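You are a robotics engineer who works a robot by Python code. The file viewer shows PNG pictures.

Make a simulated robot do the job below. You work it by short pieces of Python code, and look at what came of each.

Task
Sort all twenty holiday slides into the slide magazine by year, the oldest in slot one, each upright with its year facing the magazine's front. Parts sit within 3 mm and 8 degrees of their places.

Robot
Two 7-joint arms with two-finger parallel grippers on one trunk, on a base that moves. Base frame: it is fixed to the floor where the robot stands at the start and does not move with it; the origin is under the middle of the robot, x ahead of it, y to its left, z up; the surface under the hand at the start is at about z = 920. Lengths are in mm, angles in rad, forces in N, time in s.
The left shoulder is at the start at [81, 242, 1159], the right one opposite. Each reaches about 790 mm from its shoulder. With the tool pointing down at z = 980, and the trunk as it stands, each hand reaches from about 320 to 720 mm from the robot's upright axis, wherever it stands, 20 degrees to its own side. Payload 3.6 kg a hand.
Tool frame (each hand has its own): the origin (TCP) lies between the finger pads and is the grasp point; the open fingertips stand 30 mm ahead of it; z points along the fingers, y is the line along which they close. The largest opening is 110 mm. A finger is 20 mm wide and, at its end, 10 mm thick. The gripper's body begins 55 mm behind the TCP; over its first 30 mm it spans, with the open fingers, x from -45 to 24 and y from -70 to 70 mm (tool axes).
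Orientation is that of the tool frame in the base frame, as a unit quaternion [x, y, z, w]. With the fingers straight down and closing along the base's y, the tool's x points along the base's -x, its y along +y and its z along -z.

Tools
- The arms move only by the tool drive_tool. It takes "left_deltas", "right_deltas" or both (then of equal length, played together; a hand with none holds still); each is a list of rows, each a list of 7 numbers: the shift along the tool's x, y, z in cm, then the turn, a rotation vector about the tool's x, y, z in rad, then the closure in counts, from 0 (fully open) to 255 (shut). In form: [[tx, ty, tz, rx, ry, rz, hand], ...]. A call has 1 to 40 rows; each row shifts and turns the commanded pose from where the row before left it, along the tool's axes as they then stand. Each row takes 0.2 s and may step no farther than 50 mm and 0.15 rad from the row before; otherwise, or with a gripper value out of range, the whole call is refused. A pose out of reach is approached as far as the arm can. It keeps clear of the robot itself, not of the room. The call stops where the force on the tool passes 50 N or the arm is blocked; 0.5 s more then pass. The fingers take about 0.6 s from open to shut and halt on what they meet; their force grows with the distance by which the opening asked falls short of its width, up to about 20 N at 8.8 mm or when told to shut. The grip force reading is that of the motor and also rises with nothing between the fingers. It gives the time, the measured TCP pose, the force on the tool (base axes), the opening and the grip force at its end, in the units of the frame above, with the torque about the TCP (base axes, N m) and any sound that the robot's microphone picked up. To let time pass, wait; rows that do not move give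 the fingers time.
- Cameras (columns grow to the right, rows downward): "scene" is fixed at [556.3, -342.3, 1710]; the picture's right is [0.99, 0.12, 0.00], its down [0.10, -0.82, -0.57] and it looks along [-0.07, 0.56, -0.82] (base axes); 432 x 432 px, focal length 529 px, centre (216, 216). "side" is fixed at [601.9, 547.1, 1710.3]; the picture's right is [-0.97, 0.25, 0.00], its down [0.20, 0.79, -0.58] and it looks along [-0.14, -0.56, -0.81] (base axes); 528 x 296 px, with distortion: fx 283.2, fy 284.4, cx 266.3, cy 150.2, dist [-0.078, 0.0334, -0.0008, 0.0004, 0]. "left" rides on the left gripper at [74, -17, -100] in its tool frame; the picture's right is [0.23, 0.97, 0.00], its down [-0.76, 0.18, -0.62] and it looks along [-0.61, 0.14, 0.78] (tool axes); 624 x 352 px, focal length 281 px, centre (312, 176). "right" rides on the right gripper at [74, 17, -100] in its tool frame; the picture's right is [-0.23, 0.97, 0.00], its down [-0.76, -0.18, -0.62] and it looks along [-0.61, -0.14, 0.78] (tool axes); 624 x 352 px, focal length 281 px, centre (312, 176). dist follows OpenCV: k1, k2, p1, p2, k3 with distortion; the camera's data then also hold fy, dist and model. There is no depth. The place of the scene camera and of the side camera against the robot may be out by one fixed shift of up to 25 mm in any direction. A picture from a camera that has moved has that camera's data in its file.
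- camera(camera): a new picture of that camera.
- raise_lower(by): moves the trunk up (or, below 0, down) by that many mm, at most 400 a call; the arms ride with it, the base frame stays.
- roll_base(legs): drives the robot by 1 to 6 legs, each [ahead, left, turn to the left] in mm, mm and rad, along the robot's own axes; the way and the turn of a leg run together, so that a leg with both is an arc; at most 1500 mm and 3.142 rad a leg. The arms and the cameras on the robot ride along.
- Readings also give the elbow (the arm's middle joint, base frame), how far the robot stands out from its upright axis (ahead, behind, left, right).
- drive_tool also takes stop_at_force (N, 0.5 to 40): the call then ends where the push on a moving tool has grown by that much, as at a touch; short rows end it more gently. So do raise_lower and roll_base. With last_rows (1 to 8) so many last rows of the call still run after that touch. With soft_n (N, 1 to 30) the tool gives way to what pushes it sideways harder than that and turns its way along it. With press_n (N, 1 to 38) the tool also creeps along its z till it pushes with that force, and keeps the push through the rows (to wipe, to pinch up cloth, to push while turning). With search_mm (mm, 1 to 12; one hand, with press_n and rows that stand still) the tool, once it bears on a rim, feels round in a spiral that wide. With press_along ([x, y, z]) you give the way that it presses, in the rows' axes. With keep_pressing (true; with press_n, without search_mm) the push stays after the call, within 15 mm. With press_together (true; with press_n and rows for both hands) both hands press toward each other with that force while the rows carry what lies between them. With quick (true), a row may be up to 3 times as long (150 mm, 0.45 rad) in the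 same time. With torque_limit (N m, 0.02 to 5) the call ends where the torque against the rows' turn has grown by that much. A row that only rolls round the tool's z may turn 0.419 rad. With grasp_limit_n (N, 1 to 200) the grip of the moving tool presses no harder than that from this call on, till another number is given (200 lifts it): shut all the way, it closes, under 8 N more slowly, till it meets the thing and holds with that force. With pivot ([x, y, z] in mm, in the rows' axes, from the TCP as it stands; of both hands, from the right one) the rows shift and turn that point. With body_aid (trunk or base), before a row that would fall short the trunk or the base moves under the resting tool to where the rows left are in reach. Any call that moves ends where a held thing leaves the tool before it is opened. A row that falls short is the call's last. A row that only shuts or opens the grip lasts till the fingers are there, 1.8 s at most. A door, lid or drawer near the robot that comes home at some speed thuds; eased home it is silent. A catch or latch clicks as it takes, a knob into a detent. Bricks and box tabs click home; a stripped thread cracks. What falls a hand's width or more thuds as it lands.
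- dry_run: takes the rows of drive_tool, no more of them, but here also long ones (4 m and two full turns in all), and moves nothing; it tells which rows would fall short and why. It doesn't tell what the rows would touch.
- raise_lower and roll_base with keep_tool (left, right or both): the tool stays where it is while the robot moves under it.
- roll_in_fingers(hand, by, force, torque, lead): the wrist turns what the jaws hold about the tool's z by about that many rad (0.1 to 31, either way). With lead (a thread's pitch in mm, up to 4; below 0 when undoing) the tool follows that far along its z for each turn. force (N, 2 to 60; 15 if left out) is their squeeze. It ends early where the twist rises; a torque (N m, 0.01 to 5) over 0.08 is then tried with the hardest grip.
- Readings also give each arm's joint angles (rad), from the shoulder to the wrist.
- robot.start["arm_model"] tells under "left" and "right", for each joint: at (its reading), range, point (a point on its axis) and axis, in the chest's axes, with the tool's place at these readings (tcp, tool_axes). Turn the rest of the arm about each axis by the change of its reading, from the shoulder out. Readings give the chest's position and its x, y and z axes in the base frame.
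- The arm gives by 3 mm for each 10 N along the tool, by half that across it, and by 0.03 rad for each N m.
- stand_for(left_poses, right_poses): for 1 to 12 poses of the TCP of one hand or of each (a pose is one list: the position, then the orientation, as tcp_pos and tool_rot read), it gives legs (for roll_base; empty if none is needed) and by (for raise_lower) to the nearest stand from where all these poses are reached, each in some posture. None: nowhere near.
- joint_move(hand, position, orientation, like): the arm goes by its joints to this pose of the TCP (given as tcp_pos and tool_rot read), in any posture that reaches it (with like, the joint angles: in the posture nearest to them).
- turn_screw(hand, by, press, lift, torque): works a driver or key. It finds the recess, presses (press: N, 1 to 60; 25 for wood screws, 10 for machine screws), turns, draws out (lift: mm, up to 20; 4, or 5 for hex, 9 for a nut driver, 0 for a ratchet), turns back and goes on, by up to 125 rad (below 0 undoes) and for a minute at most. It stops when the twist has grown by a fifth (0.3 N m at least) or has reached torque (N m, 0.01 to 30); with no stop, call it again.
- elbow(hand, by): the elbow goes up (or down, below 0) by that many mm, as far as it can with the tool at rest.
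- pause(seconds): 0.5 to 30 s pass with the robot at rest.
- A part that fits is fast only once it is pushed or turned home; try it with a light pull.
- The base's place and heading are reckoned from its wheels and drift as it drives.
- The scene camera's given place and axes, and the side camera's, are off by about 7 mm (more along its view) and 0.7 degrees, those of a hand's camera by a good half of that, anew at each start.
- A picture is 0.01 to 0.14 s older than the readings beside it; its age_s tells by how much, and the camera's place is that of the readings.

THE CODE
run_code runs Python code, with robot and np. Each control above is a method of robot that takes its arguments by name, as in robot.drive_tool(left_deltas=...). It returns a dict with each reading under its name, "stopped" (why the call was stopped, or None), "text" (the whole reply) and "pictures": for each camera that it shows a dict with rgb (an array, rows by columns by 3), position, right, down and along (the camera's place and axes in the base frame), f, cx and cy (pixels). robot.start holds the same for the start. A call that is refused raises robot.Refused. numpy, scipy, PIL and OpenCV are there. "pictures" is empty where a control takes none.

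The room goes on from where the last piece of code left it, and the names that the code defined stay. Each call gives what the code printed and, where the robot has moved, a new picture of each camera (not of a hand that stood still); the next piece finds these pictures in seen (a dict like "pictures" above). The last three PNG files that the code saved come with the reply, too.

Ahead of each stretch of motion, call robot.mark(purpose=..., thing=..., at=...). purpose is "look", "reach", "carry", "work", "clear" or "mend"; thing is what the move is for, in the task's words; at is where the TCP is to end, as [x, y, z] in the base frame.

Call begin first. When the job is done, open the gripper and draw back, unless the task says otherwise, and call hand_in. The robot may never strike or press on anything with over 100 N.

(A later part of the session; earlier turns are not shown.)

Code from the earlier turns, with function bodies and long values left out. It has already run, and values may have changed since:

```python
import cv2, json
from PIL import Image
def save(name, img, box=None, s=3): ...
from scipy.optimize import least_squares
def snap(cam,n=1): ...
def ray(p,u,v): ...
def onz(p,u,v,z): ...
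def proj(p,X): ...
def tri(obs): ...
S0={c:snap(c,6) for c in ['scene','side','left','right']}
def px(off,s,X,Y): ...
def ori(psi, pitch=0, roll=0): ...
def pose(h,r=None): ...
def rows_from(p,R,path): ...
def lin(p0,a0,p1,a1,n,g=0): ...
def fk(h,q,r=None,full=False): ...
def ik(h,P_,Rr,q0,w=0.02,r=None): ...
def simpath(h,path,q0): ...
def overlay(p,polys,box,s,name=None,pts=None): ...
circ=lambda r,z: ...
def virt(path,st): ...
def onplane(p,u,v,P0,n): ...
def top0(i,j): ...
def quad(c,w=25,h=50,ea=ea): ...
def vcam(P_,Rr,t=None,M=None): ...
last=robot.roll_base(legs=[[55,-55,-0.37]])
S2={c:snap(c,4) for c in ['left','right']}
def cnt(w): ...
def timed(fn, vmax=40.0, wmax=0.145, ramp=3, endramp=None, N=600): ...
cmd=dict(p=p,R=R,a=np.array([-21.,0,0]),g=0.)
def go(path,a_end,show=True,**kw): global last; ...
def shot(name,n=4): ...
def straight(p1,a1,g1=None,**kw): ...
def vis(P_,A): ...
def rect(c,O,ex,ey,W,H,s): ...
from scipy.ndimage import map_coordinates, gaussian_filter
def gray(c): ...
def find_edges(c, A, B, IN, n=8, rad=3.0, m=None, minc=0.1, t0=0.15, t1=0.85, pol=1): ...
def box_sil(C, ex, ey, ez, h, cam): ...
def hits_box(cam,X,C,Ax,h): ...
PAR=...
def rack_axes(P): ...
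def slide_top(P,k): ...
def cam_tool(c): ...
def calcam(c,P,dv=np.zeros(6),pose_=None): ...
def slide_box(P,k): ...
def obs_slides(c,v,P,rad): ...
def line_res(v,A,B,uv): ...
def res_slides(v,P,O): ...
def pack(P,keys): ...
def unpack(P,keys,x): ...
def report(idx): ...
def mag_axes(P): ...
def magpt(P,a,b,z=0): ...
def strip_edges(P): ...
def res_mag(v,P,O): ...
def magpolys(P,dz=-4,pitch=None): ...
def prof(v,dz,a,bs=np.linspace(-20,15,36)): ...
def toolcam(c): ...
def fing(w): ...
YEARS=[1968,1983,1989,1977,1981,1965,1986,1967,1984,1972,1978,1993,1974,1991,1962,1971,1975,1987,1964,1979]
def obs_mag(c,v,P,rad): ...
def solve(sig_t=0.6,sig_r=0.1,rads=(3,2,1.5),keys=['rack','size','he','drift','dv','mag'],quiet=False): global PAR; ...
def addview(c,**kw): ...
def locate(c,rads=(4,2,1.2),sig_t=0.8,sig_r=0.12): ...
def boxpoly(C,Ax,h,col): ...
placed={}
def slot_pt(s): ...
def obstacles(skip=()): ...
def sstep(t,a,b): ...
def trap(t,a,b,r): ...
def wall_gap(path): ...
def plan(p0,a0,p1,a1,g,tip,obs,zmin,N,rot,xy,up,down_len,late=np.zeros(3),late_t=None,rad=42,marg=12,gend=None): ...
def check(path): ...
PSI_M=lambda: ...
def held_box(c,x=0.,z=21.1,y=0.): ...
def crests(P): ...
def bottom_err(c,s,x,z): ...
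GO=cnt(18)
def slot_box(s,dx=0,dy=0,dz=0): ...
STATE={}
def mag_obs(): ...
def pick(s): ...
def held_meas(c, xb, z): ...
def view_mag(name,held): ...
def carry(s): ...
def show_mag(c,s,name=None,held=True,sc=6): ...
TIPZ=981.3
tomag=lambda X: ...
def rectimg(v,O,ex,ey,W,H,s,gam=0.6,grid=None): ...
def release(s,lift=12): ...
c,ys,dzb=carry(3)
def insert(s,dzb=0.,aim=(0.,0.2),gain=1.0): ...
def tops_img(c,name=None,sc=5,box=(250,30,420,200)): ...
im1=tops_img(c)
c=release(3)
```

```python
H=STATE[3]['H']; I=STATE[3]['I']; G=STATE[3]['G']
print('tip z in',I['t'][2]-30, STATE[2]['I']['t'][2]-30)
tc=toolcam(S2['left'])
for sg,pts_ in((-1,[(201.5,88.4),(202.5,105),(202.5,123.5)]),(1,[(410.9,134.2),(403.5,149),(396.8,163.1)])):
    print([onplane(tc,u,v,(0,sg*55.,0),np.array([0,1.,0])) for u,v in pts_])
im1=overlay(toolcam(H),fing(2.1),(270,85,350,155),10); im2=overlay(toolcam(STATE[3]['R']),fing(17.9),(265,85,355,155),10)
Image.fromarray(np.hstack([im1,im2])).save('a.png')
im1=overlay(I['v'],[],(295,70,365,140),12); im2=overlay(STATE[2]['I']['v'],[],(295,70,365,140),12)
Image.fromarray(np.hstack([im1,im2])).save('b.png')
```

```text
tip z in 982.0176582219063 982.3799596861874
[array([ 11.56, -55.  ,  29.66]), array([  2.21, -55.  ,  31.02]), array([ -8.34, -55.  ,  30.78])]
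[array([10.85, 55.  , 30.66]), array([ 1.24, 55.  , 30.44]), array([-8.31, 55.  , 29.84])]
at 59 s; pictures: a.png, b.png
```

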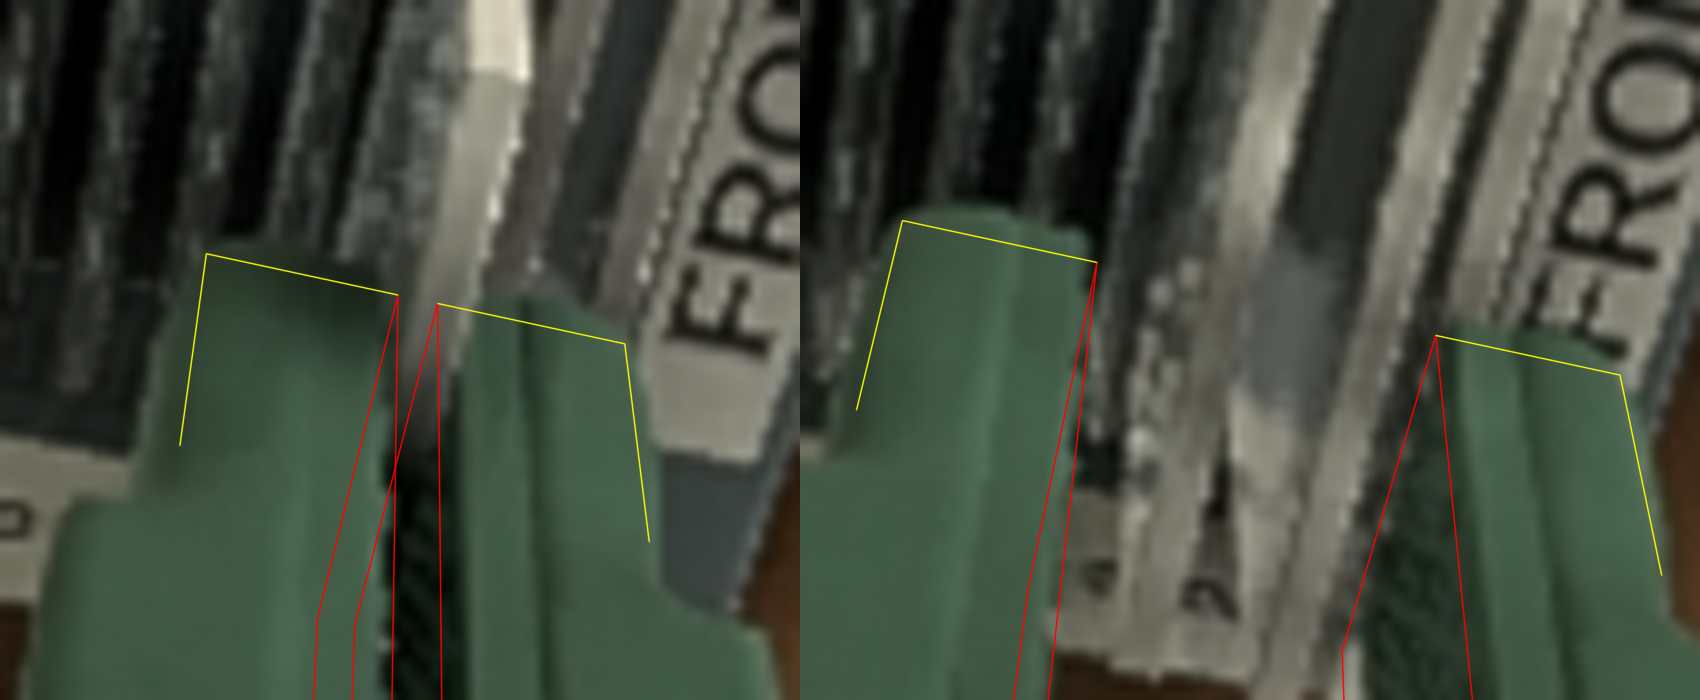

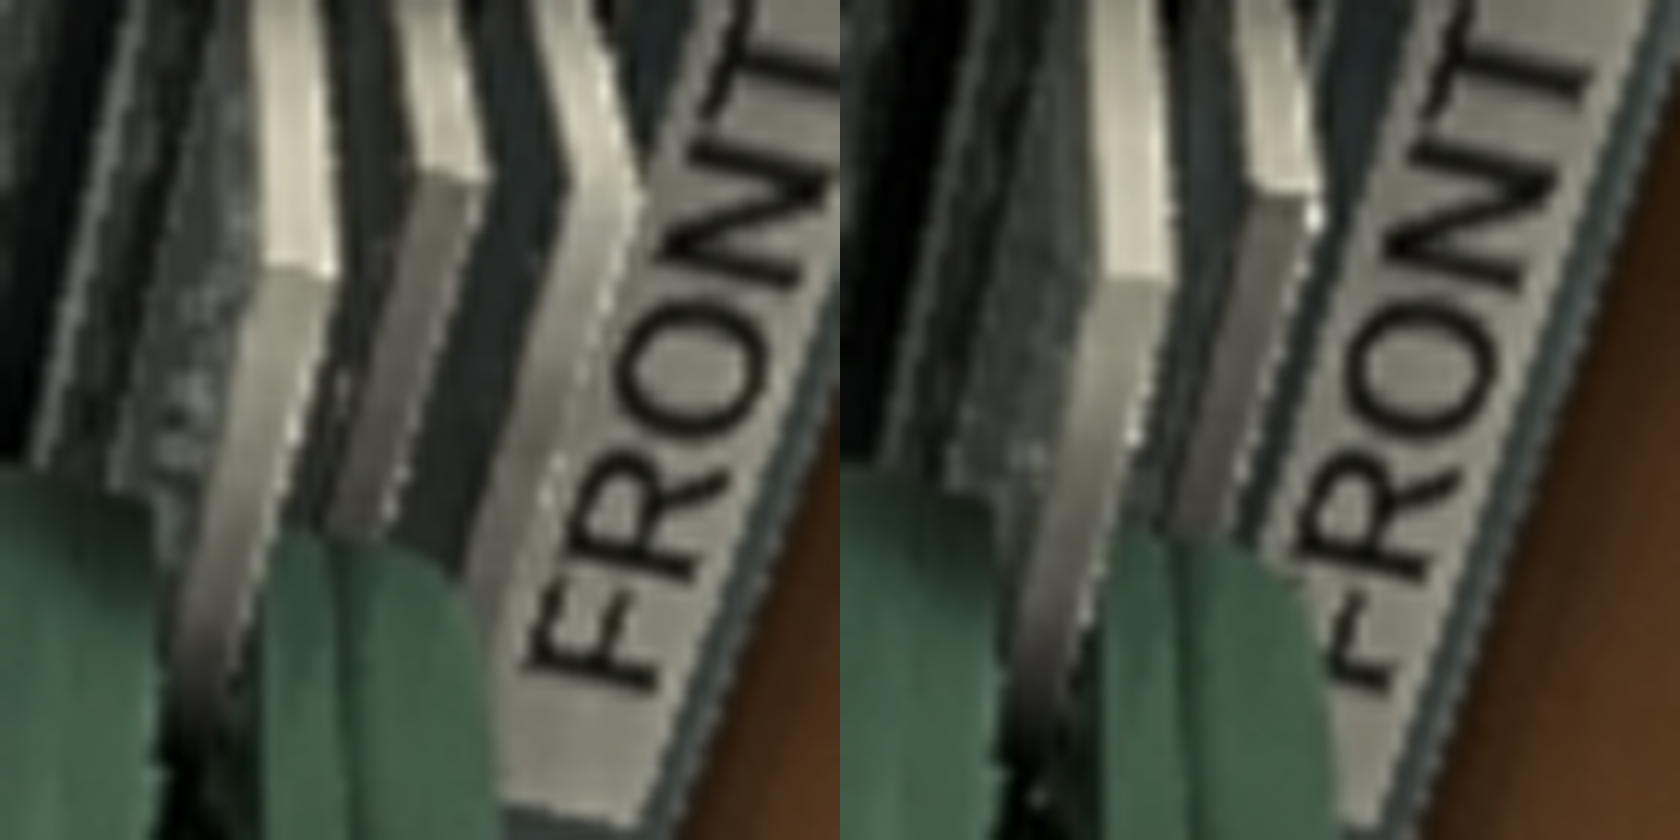

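```python
TIPZ=983.0; DEPTH=7.6; BIAS=np.array([-1.9,-0.6,0.2]); HB=np.array([-2.1,-0.45,0.3])
EB=[np.array([-1.97,-0.45]),np.array([-2.3,-0.45])]
def eb_of(c,s):
    st=STATE[s]; b=np.array([st['xb'],0,st['inh'][2]+50])
    return (mag_axes(PAR)@((c['t']+c['M'].apply(b))-(c['cp']+c['cR'].apply(b))))[:2]
def insert(s,dzb=0.,aim=(0.,0.05)):
    st=STATE[s]; c=st['H']; e=st['e'].copy(); e[1]-=0.29*np.clip(dzb,-3,3)*0.5
    ebh=eb_of(c,s); ebm=np.mean(EB[-4:],0); pred=e[:2]+np.array([0.4,0.65])*(ebm-ebh)
    corr=(np.array(aim)-pred)@mag_axes(PAR)[:2]; p0=cmd['p'].copy()
    dz=(TIPZ+30)-(p0[2]+0.7)
    path=[(p0+corr*f_+[0,0,dz*u],cmd['R'],255) for f_,u in[(1,0.17),(1,0.45),(1,0.75),(1,1)]]
    robot.mark(purpose="carry",thing="slide %d"%YEARS[st['k']],at=list(map(float,path[-1][0])))
    go(path,cmd['a'],show=False,stop_at_force=8,grasp_limit_n=4)
    c=view_mag('I%d'%s,True); st['I']=c; e=bottom_err(c,s,st['xb'],st['inh'][2]); eb=eb_of(c,s)
    print(' in   ',s,'ebh',ebh,'eb',eb,'corr',corr[:2],'fit',c['fit'],'tip',round(c['t'][2]-30,1),'bottom',e,'F',last['left_force'],'open',last['left_opening'])
    assert not last['stopped'] and np.linalg.norm(last['left_force'])<5 and abs(e[0])<1.6 and abs(e[1])<1.6 and e[2]<943.5,'insert'
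    EB.append(eb)
    return c
IMS=[]
def cycle(s):
    pick(s); c,ys,dzb=carry(s); e=STATE[s]['e']
    assert c['fit'][1]>25 and c['fit'][2]<0.45 and abs(e[0])<2 and abs(e[1])<2 and abs(dzb)<3 and not(abs(np.nanmean(ys))>0.8),'hover'
    insert(s,dzb); c=release(s); IMS.append(tops_img(c,sc=4,box=(270,30,420,200)))
cycle(4); Image.fromarray(np.hstack([tops_img(STATE[4]['I']),tops_img(STATE[4]['R'])])).save('a.png')
```

```text
pick 4 1967 t 65.2 fit (66, 0, 0.11) e [-2.67 -0.86 -0.36] [-0.2  -0.05 -0.11] inhand [ 0.39  0.73 21.84] open 2.1 20.2 F [0.1, 0.4, 0.1] wall 127
 hover 4 fit (2, 73, 0.29) e [-1.71 -0.13 -0.12] [-0.08 -0.11 -0.28] bottom [  0.53   0.2  955.59] edge y [ 1.76 -1.5 ] corner -1.3 open 2.0 F [0.3, -0.7, -0.3] q7 -2.236 wall 124
 in    4 ebh [-1.58 -0.21] eb [-1.94 -0.74] corr [-0.3  -0.19] fit (0, 75, 0.28) tip 983.0 bottom [ -0.14  -0.51 941.16] F [0.2, 0.8, 0.2] open 2.6
 rel   4 fit (2, 75, 0.26) e [-2.44  0.04 -0.75] [-0.22 -0.01 -0.35] F [-0.1, 0.4, 0.1] open 17.9
at 74 s; pictures: scene, left, side, a.png
```

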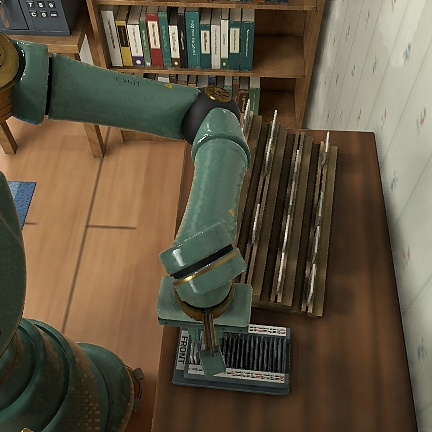

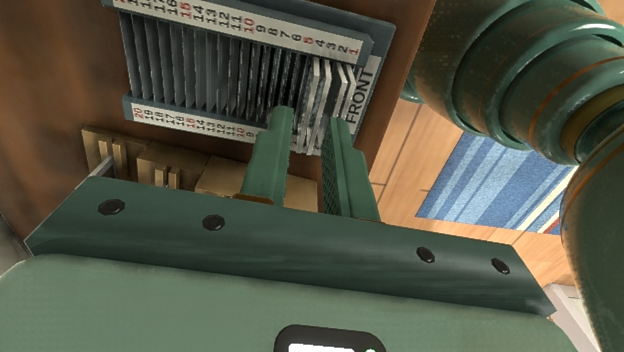

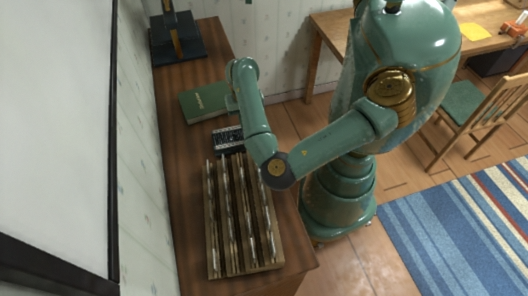

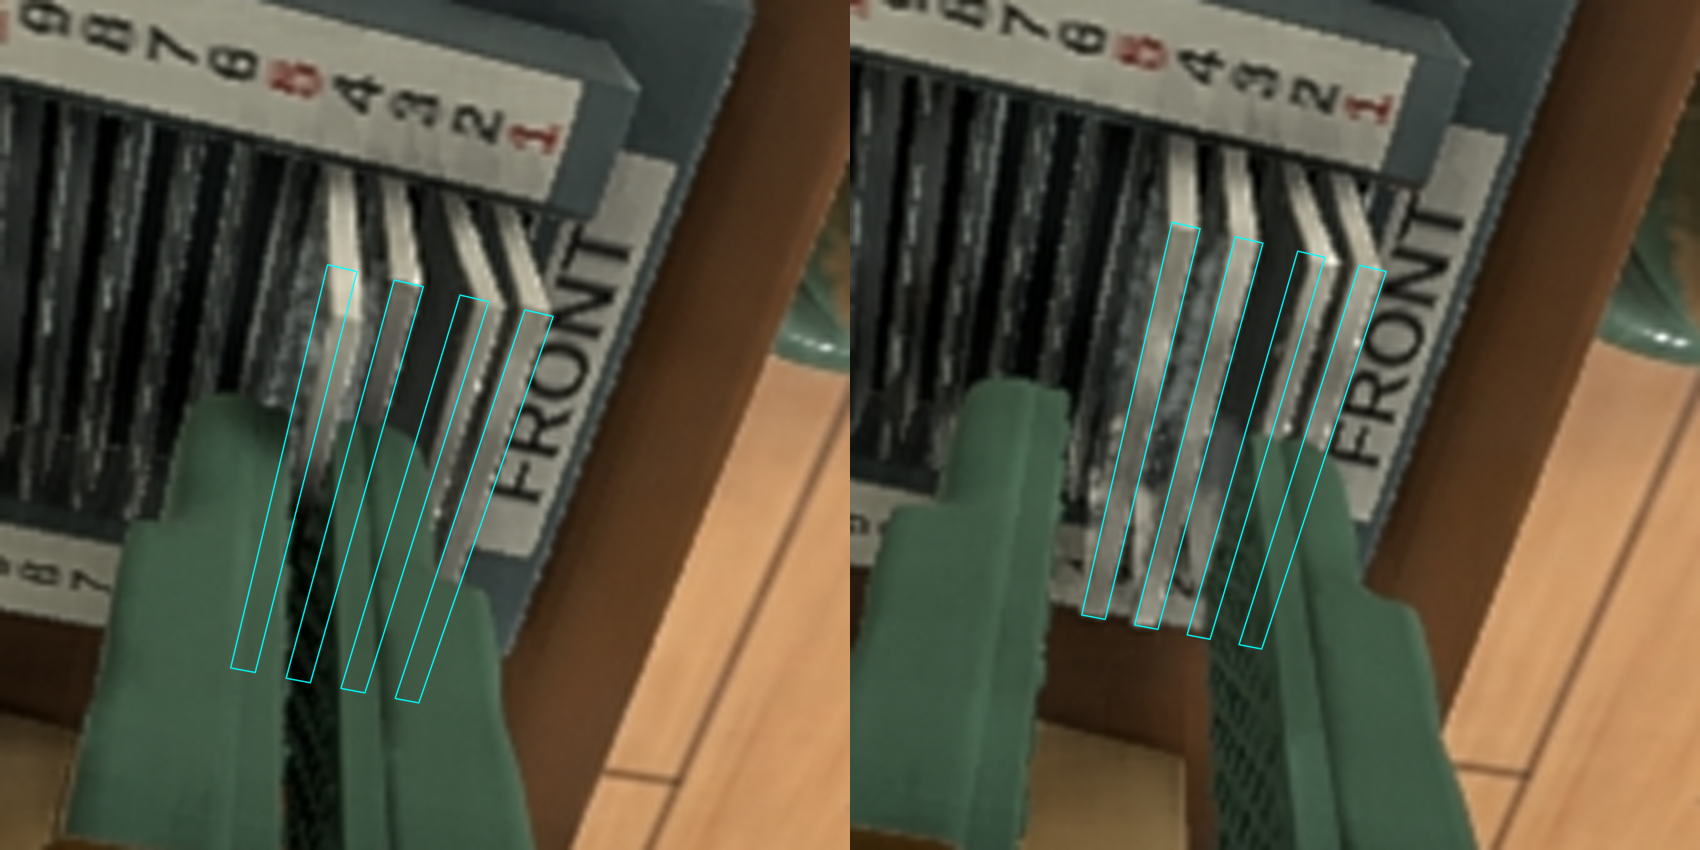

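```python
BIAS=np.array([-2.3,-0.75,0.]); HB=np.array([-2.0,-0.55,0.1])
IMS=[]
for s in (5,6): cycle(s)
Image.fromarray(np.hstack(IMS)).save('a.png')
```

```text
pick 5 1968 t 80.0 fit (50, 19, 0.1) e [-2.57  0.05 -0.26] [-0.14 -0.13 -0.29] inhand [-0.73  0.27 22.15] open 2.2 20.0 F [-0.3, -0.6, 0.6] wall 165
 hover 5 fit (2, 73, 0.27) e [-1.97  0.01  0.42] [-0.24  0.11  0.1 ] bottom [ -0.1    0.25 956.32] edge y [ 1.93 -1.31] corner 6.6 open 2.1 F [-0.4, 0.2, -0.9] q7 -2.255 wall 158
Traceback (most recent call last):
  File "code41", line 4, in <module>
    for s in (5,6): cycle(s)
                    ~~~~~^^^
  File "code40", line 23, in cycle
    assert c['fit'][1]>25 and c['fit'][2]<0.45 and abs(e[0])<2 and abs(e[1])<2 and abs(dzb)<3 and not(abs(np.nanmean(ys))>0.8),'hover'
           ^^^^^^^^^^^^^^^^^^^^^^^^^^^^^^^^^^^^^^^^^^^^^^^^^^^^^^^^^^^^^^^^^^^^^^^^^^^^^^^^^^^^^^^^^^^^^^^^^^^^^^^^^^^^^^^^^^^
AssertionError: hover
at 86 s; pictures: scene, left, side
```

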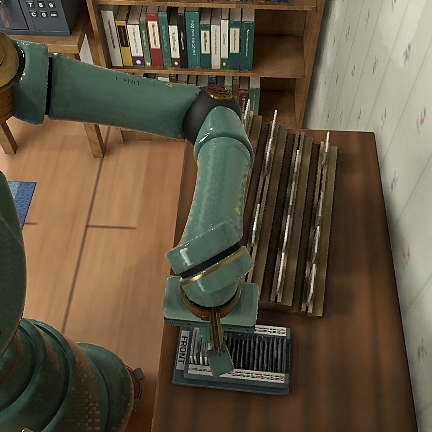

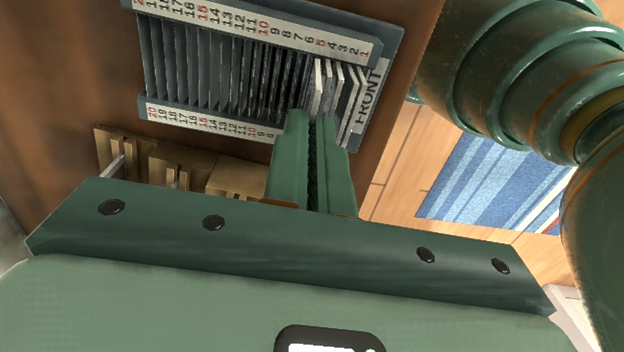

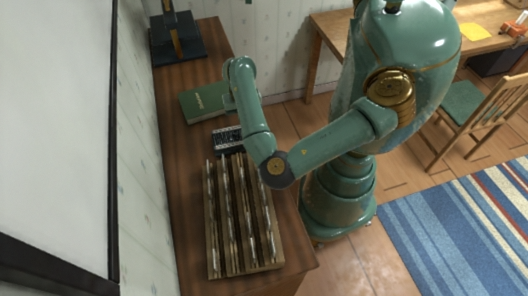

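```python
c=STATE[5]['H']; G=STATE[5]['G']
im1=show_mag(c,5,sc=6); 
im2=overlay(G['v'],boxpoly(*slide_box(PAR,STATE[5]['k']),(255,0,0)),(260,30,400,170),6)
Image.fromarray(np.hstack([im1,im2])).save('a.png')
Image.fromarray(np.hstack([overlay(STATE[q]['H']['v'],[],(300,45,340,125),10) for q in (2,3,4,5)])).save('b.png')
print([(q,STATE[q]['xb'],STATE[q]['inh']) for q in (2,3,4,5)],G['d'])
```

```text
[(2, np.float64(0.6909782545726674), array([ 0.38,  0.17, 21.81])), (3, np.float64(0.7963782126884468), array([ 0.7 ,  0.64, 20.99])), (4, np.float64(0.5590158635161007), array([ 0.39,  0.73, 21.84])), (5, np.float64(-0.6138108923467369), array([-0.73,  0.27, 22.15]))] [-1.36  0.44  0.18  0.06 -0.03 -0.01]
at 86 s; pictures: a.png, b.png
```

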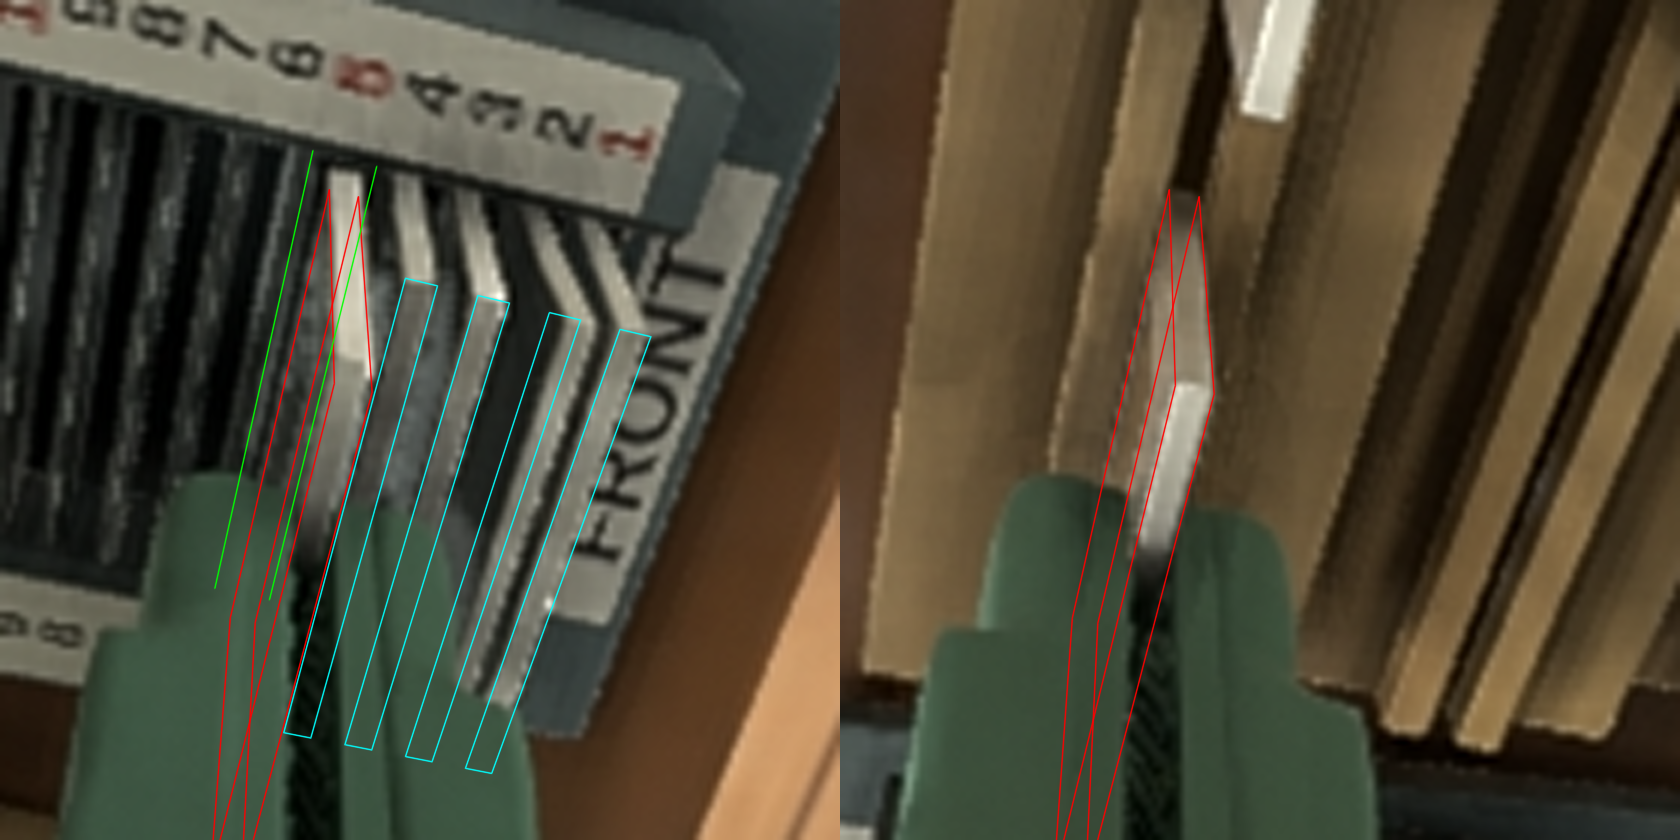

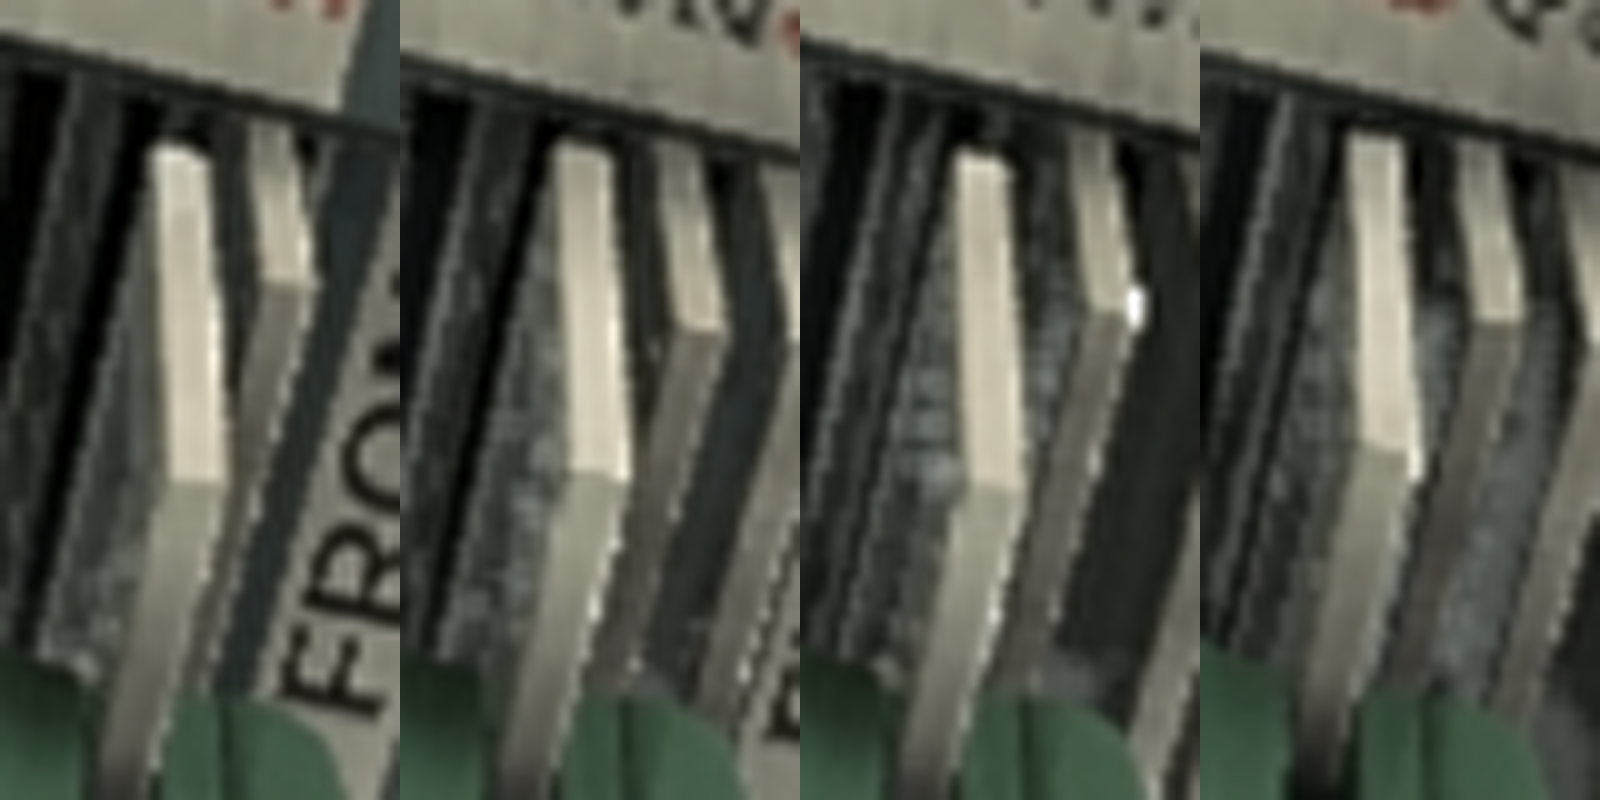

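```python
def held_fit(c,xb,z,show=False):
    # fit in-hand x, z, pivot of the held slide from its near face, top face and both corners
    v=toolcam(c); par=np.array([xb,z,0.])
    def W(par,a,y,b):
        th=np.radians(par[2]); return np.array([par[0]+a*np.cos(th)+(b-50)*np.sin(th),y,par[1]+b-a*np.sin(th)])
    def corner(par,b,pol,rng_=7):
        q=proj(v,W(par,25,0,b))[0]; d=proj(v,W(par,25,0,50))[0]-proj(v,W(par,25,0,0))[0]; d/=np.linalg.norm(d)
        s_=np.arange(-rng_,rng_+.01,0.1); g=np.mean([map_coordinates(v['g'],[q[1]-.5+s_*d[1]+k*0.22,q[0]-.5+s_*d[0]+k],order=1) for k in(-1,0,1)],0)
        gr=(g[16:]-g[:-16])*pol; k=gr.argmax(); lo,hi=max(k-8,0),k+9; w=np.maximum(gr[lo:hi]-.7*gr[k],0)
        return q+d*(w@s_[8:-8][lo:hi])/w.sum(),d,gr[k]
    cb,d,qb=corner(par,50,-1); ct,_,qt=corner(par,0,1)
    E=[]
    for y in(1.62,-1.62):
        for t_,uv in find_edges(v,W(par,25,y,4),W(par,25,y,48),W(par,25,0,25),n=14,rad=2.2,minc=0.08): E.append((y,uv))
    def f(x):
        r=[(proj(v,W(x,25,0,50))[0]-cb)@d/0.25,(proj(v,W(x,25,0,0))[0]-ct)@d/0.3]
        for y,uv in E: r.append(line_res(v,W(x,25,y+x[3],0)[None],W(x,25,y+x[3],50)[None],uv[None])[0]/0.4)
        return np.r_[r,x[2]/0.7,(x[3]-0.12)/0.05]
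    x=least_squares(f,np.r_[par,0.12]).x
    return x,(round(qb,2),round(qt,2),len(E))
for q in (2,3,4,5): print(q,STATE[q]['xb'].round(2),STATE[q]['inh'][2].round(2),held_fit(STATE[q]['H'],STATE[q]['xb'],STATE[q]['inh'][2]))
sc_now=snap('scene',6)
Image.fromarray(np.hstack([overlay(S0['scene'],[],(225,90,350,330),5),overlay(sc_now,[],(225,90,350,330),5)])).save('c.png')
for box in [(262,285,330,325),(285,120,345,170)]:
    a_=gray(S0['scene'])[box[1]:box[3],box[0]:box[2]];b_=gray(sc_now)[box[1]:box[3],box[0]:box[2]]
    print(cv2.findTransformECC(a_.astype(np.float32),b_.astype(np.float32),np.eye(2,3,dtype=np.float32),cv2.MOTION_TRANSLATION)[1][:,2])
```

```text
2 0.69 21.81 (array([ 1.25, 20.53,  0.4 ,  0.11]), (np.float64(0.45), np.float64(0.16), 28))
3 0.8 20.99 (array([ 1.43, 20.12,  0.01,  0.12]), (np.float64(0.33), np.float64(0.15), 28))
4 0.56 21.84 (array([ 0.75, 20.71,  0.25,  0.12]), (np.float64(0.45), np.float64(0.12), 28))
5 -0.61 22.15 (array([ 0.14, 26.81,  0.31,  0.13]), (np.float64(0.35), np.float64(0.14), 28))
[ 0.22 -1.35]
[-0.01  0.02]
at 86 s; pictures: c.png
```

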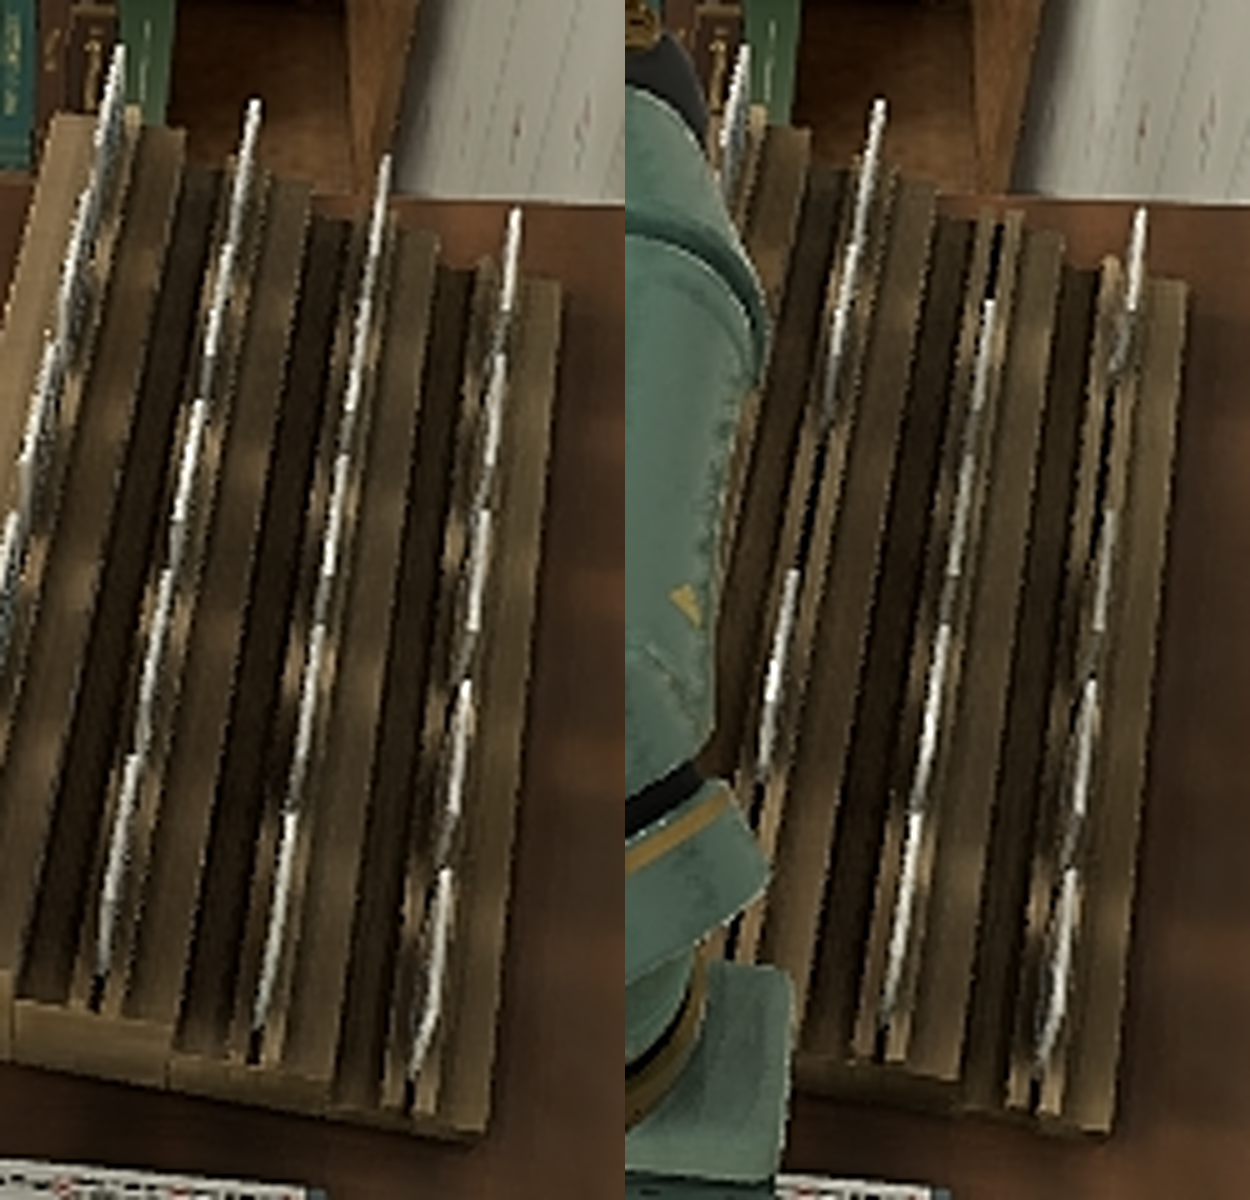

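```python
st=STATE[5]; st['xb']=-0.3; st['inh']=np.array([-0.3,0,27.9]); st['e']=bottom_err(st['H'],5,-0.3,27.9); print(st['e'])
insert(5,0.); print(held_fit(st['I'],-0.3,27.0)[0]); release(5)
Image.fromarray(np.hstack([tops_img(STATE[5]['I']),tops_img(STATE[5]['R'])])).save('a.png')
```

```text
[ -0.11  -0.08 950.57]
 in    5 ebh [-2.12 -0.28] eb [-1.33 -0.5 ] corr [0.09 0.31] fit (0, 73, 0.28) tip 983.1 bottom [  0.77   0.   935.21] F [-0.6, -0.3, 0.7] open 3.0
[-1.02 20.11 -3.09  0.15]
 rel   5 fit (2, 73, 0.36) e [-1.81 -0.21 -0.99] [-0.24  0.23  0.09] F [-1.1, -0.5, 0.7] open 17.7
at 88 s; pictures: scene, left, side, a.png
```

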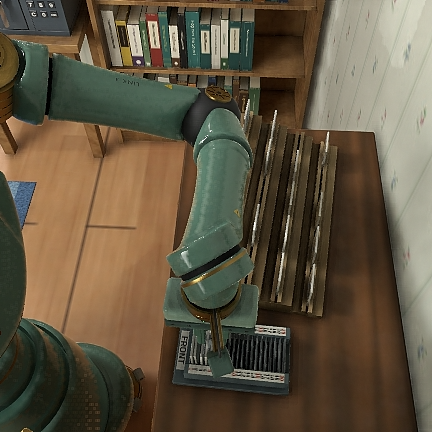

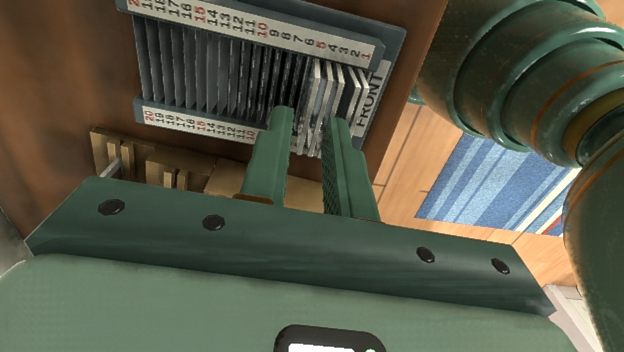

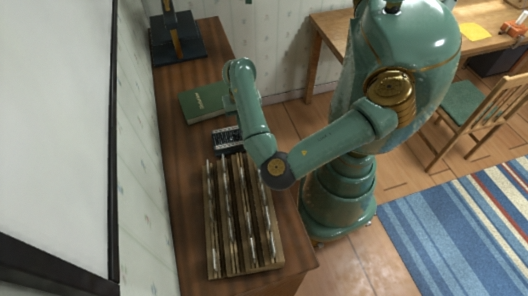

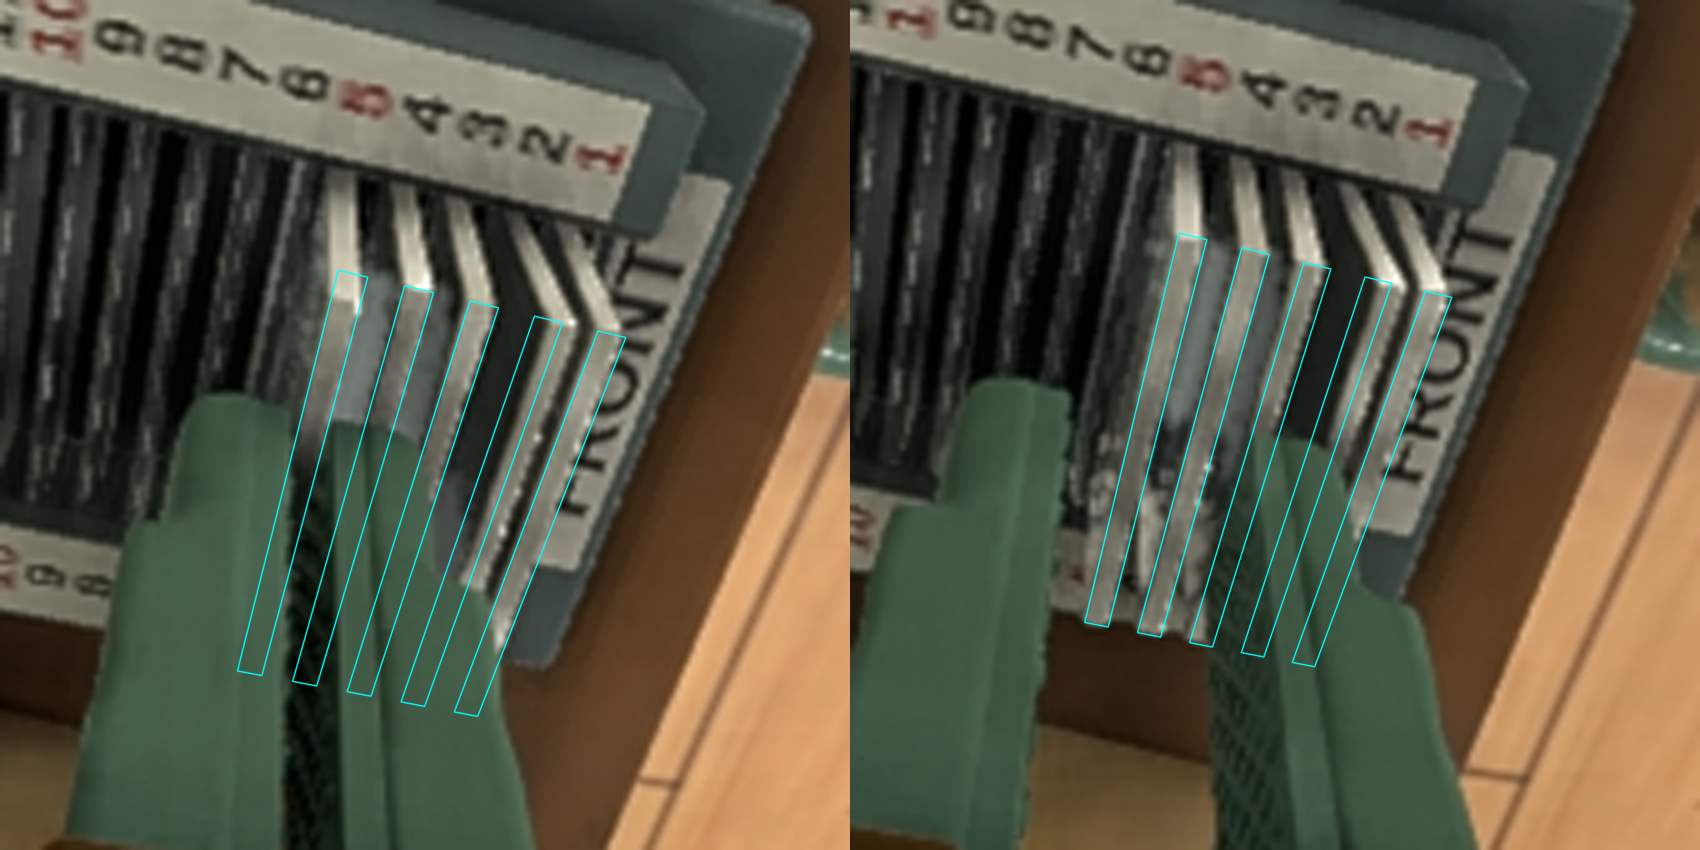

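```python
DEPTH=9.0
def plan(p0,a0,p1,a1,g,tip,obs,zmin,N,rot,xy,up,down_len,late=np.zeros(3),late_t=None,rad=42,marg=12,minlift=12):
    p0,p1=np.array(p0,float),np.array(p1,float); tt=np.linspace(0,N,N*4+1)
    H=p0[:2]+sstep(tt,*xy)[:,None]*(p1[:2]+late[:2]-p0[:2])
    if late_t: H=H-sstep(tt,*late_t)[:,None]*late[:2]
    req=np.full(len(tt),-1e9)
    if len(obs):
        D=np.linalg.norm(H[:,None]-obs[None,:,:2],axis=2); req=np.where(D<rad,obs[None,:,2],-1e9).max(1)+marg+tip
    zlow=zmin+tip; zc=max(req.max(),zlow,p0[2]+minlift)
    best=None
    for tu in (up+6,up+4,up+2,up):
      for td in np.arange(max(tu,8),N-3.9,1.):
        z=p0[2]+(min(zc,p0[2]+45)-p0[2])*sstep(tt,0,up)+max(0,zc-p0[2]-45)*sstep(tt,0,tu)
        z=z-(zc-zlow)*sstep(tt,td,N-down_len+1.5)-(zlow-p1[2])*sstep(tt,N-down_len,N)
        if (z>=req-2).all(): best=z;break
      if best is not None: break
    if best is None: raise RuntimeError('no path')
    ang=np.array(a0,float)+trap(tt,*rot,1.6)[:,None]*(np.array(a1,float)-a0)
    return [(np.r_[H[i],best[i]],ori(*ang[i]),g) for i in range(4,len(tt),4)]
def rack_pts():
    Ax=rack_axes(PAR)
    return np.array([slide_top(PAR,5*i)+Ax[1]*a+Ax[0]*b-[0,0,dz] for i in range(4) for a in np.arange(-45,326,10) for b,dz in((-25,50),(-8,40),(0,40),(8,40),(25,50))])
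def carry(s):
    st=STATE[s]; G=st['G']; top=slide_top(PAR,st['k'])
    xb=G['M'].inv().apply(top-[0,0,50]-G['t'])[0]; z=st['inh'][2]; st['xb']=xb
    A=(PSI_M(),0,0); Ax=mag_axes(PAR)
    T=slot_pt(s)+Ax[1]*xb+[0,0,957+z+50]-HB
    path=plan(cmd['p'],cmd['a'],T,A,255,z+50,obstacles(),993,29,(3,25.6),(4,24.),5,4.5,rad=40,late=Ax[0]*5,late_t=(24.5,29),minlift=42)
    RP=rack_pts(); clr=99
    for a,Q,_ in path[3:]:
        ends=a+Q.apply([[x,0,z+50] for x in(-25,-12,0,12,25)])
        D=np.linalg.norm(ends[:,None,:2]-RP[None,:,:2],axis=2).min(0)
        if (D<10).any(): clr=min(clr,ends[0,2]-RP[D<10,2].max())
    ck=check(path); assert ck[4]=='every row is in reach' and ck[3]>15 and clr>8,(ck,clr)
    robot.mark(purpose="carry",thing="slide %d"%YEARS[st['k']],at=list(map(float,T)))
    go(path,A,show=False); assert not last['stopped']
    c=view_mag('H%d'%s,True); st['H']=c
    e=bottom_err(c,s,xb,z); ys,dzb=held_meas(c,xb,z); st['e']=e; hf=held_fit(c,xb,z)[0][:3]-[xb+0.45,z-1.1,0.2]
    print(' hover',s,'fit',c['fit'],'e',c['e'],c['er'],'bottom',e,'edge y',ys,'corner',round(dzb,2),'slip',hf,'open',last['left_opening'],'F',last['left_force'],'q7',last['left_joint angles'][6],'wall',round(ck[3]),'clr',round(clr))
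    return c,ys,dzb
def insert(s,dzb=0.,aim=(0.,0.05)):
    st=STATE[s]; c=st['H']; e=st['e'].copy(); e[1]-=0.29*np.clip(dzb,-3,3)*0.5
    ebh=eb_of(c,s); ebm=np.mean(EB[-4:],0); pred=e[:2]+np.array([0.4,0.65])*(ebm-ebh)
    corr=(np.array(aim)-pred)@mag_axes(PAR)[:2]; p0=cmd['p'].copy()
    dz=(TIPZ+30)-(p0[2]+0.7)
    path=[(p0+corr*f_+[0,0,dz*u],cmd['R'],255) for f_,u in[(1,0.17),(1,0.45),(1,0.75),(1,1)]]
    robot.mark(purpose="carry",thing="slide %d"%YEARS[st['k']],at=list(map(float,path[-1][0])))
    go(path,cmd['a'],show=False,stop_at_force=8,grasp_limit_n=4)
    c=view_mag('I%d'%s,True); st['I']=c; e=bottom_err(c,s,st['xb'],st['inh'][2]); eb=eb_of(c,s)
    print(' in   ',s,'ebh',ebh,'eb',eb,'corr',corr[:2],'fit',c['fit'],'tip',round(c['t'][2]-30,1),'bottom',e,'F',last['left_force'],'open',last['left_opening'])
    assert not last['stopped'] and np.linalg.norm(last['left_force'])<5 and abs(e[0])<1.6 and abs(e[1])<1.6 and e[2]<944,'insert'
    EB.append(eb)
    return c
IMS=[]; cycle(6); Image.fromarray(np.hstack([tops_img(STATE[6]['I']),tops_img(STATE[6]['R'])])).save('a.png')
```

```text
pick 6 1971 t 94.7 fit (21, 3, 0.09) e [-2.58 -0.51  0.02] [-0.45  0.08 -0.1 ] inhand [-0.05  0.31 21.02] open 2.6 20.4 F [0.5, -0.8, -0.6] wall 66
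 hover 6 fit (0, 69, 0.27) e [-1.37 -0.04  0.56] [-0.17 -0.05  0.14] bottom [  0.7    0.29 957.46] edge y [ 1.79 -1.43] corner 0.2 slip [-0.16  0.41  0.51] open 2.5 F [-0.8, -0.2, 0.0] q7 -2.279 wall 65 clr 45
 in    6 ebh [-1.31 -0.23] eb [-1.8  -0.95] corr [-0.47 -0.01] fit (0, 70, 0.25) tip 983.1 bottom [ -0.27  -0.45 942.09] F [0.0, -0.6, 0.7] open 3.1
 rel   6 fit (0, 73, 0.39) e [-1.78 -0.74 -1.12] [-0.15 -0.09  0.15] F [0.4, 0.6, 0.0] open 17.7
at 103 s; pictures: scene, left, side, a.png
```

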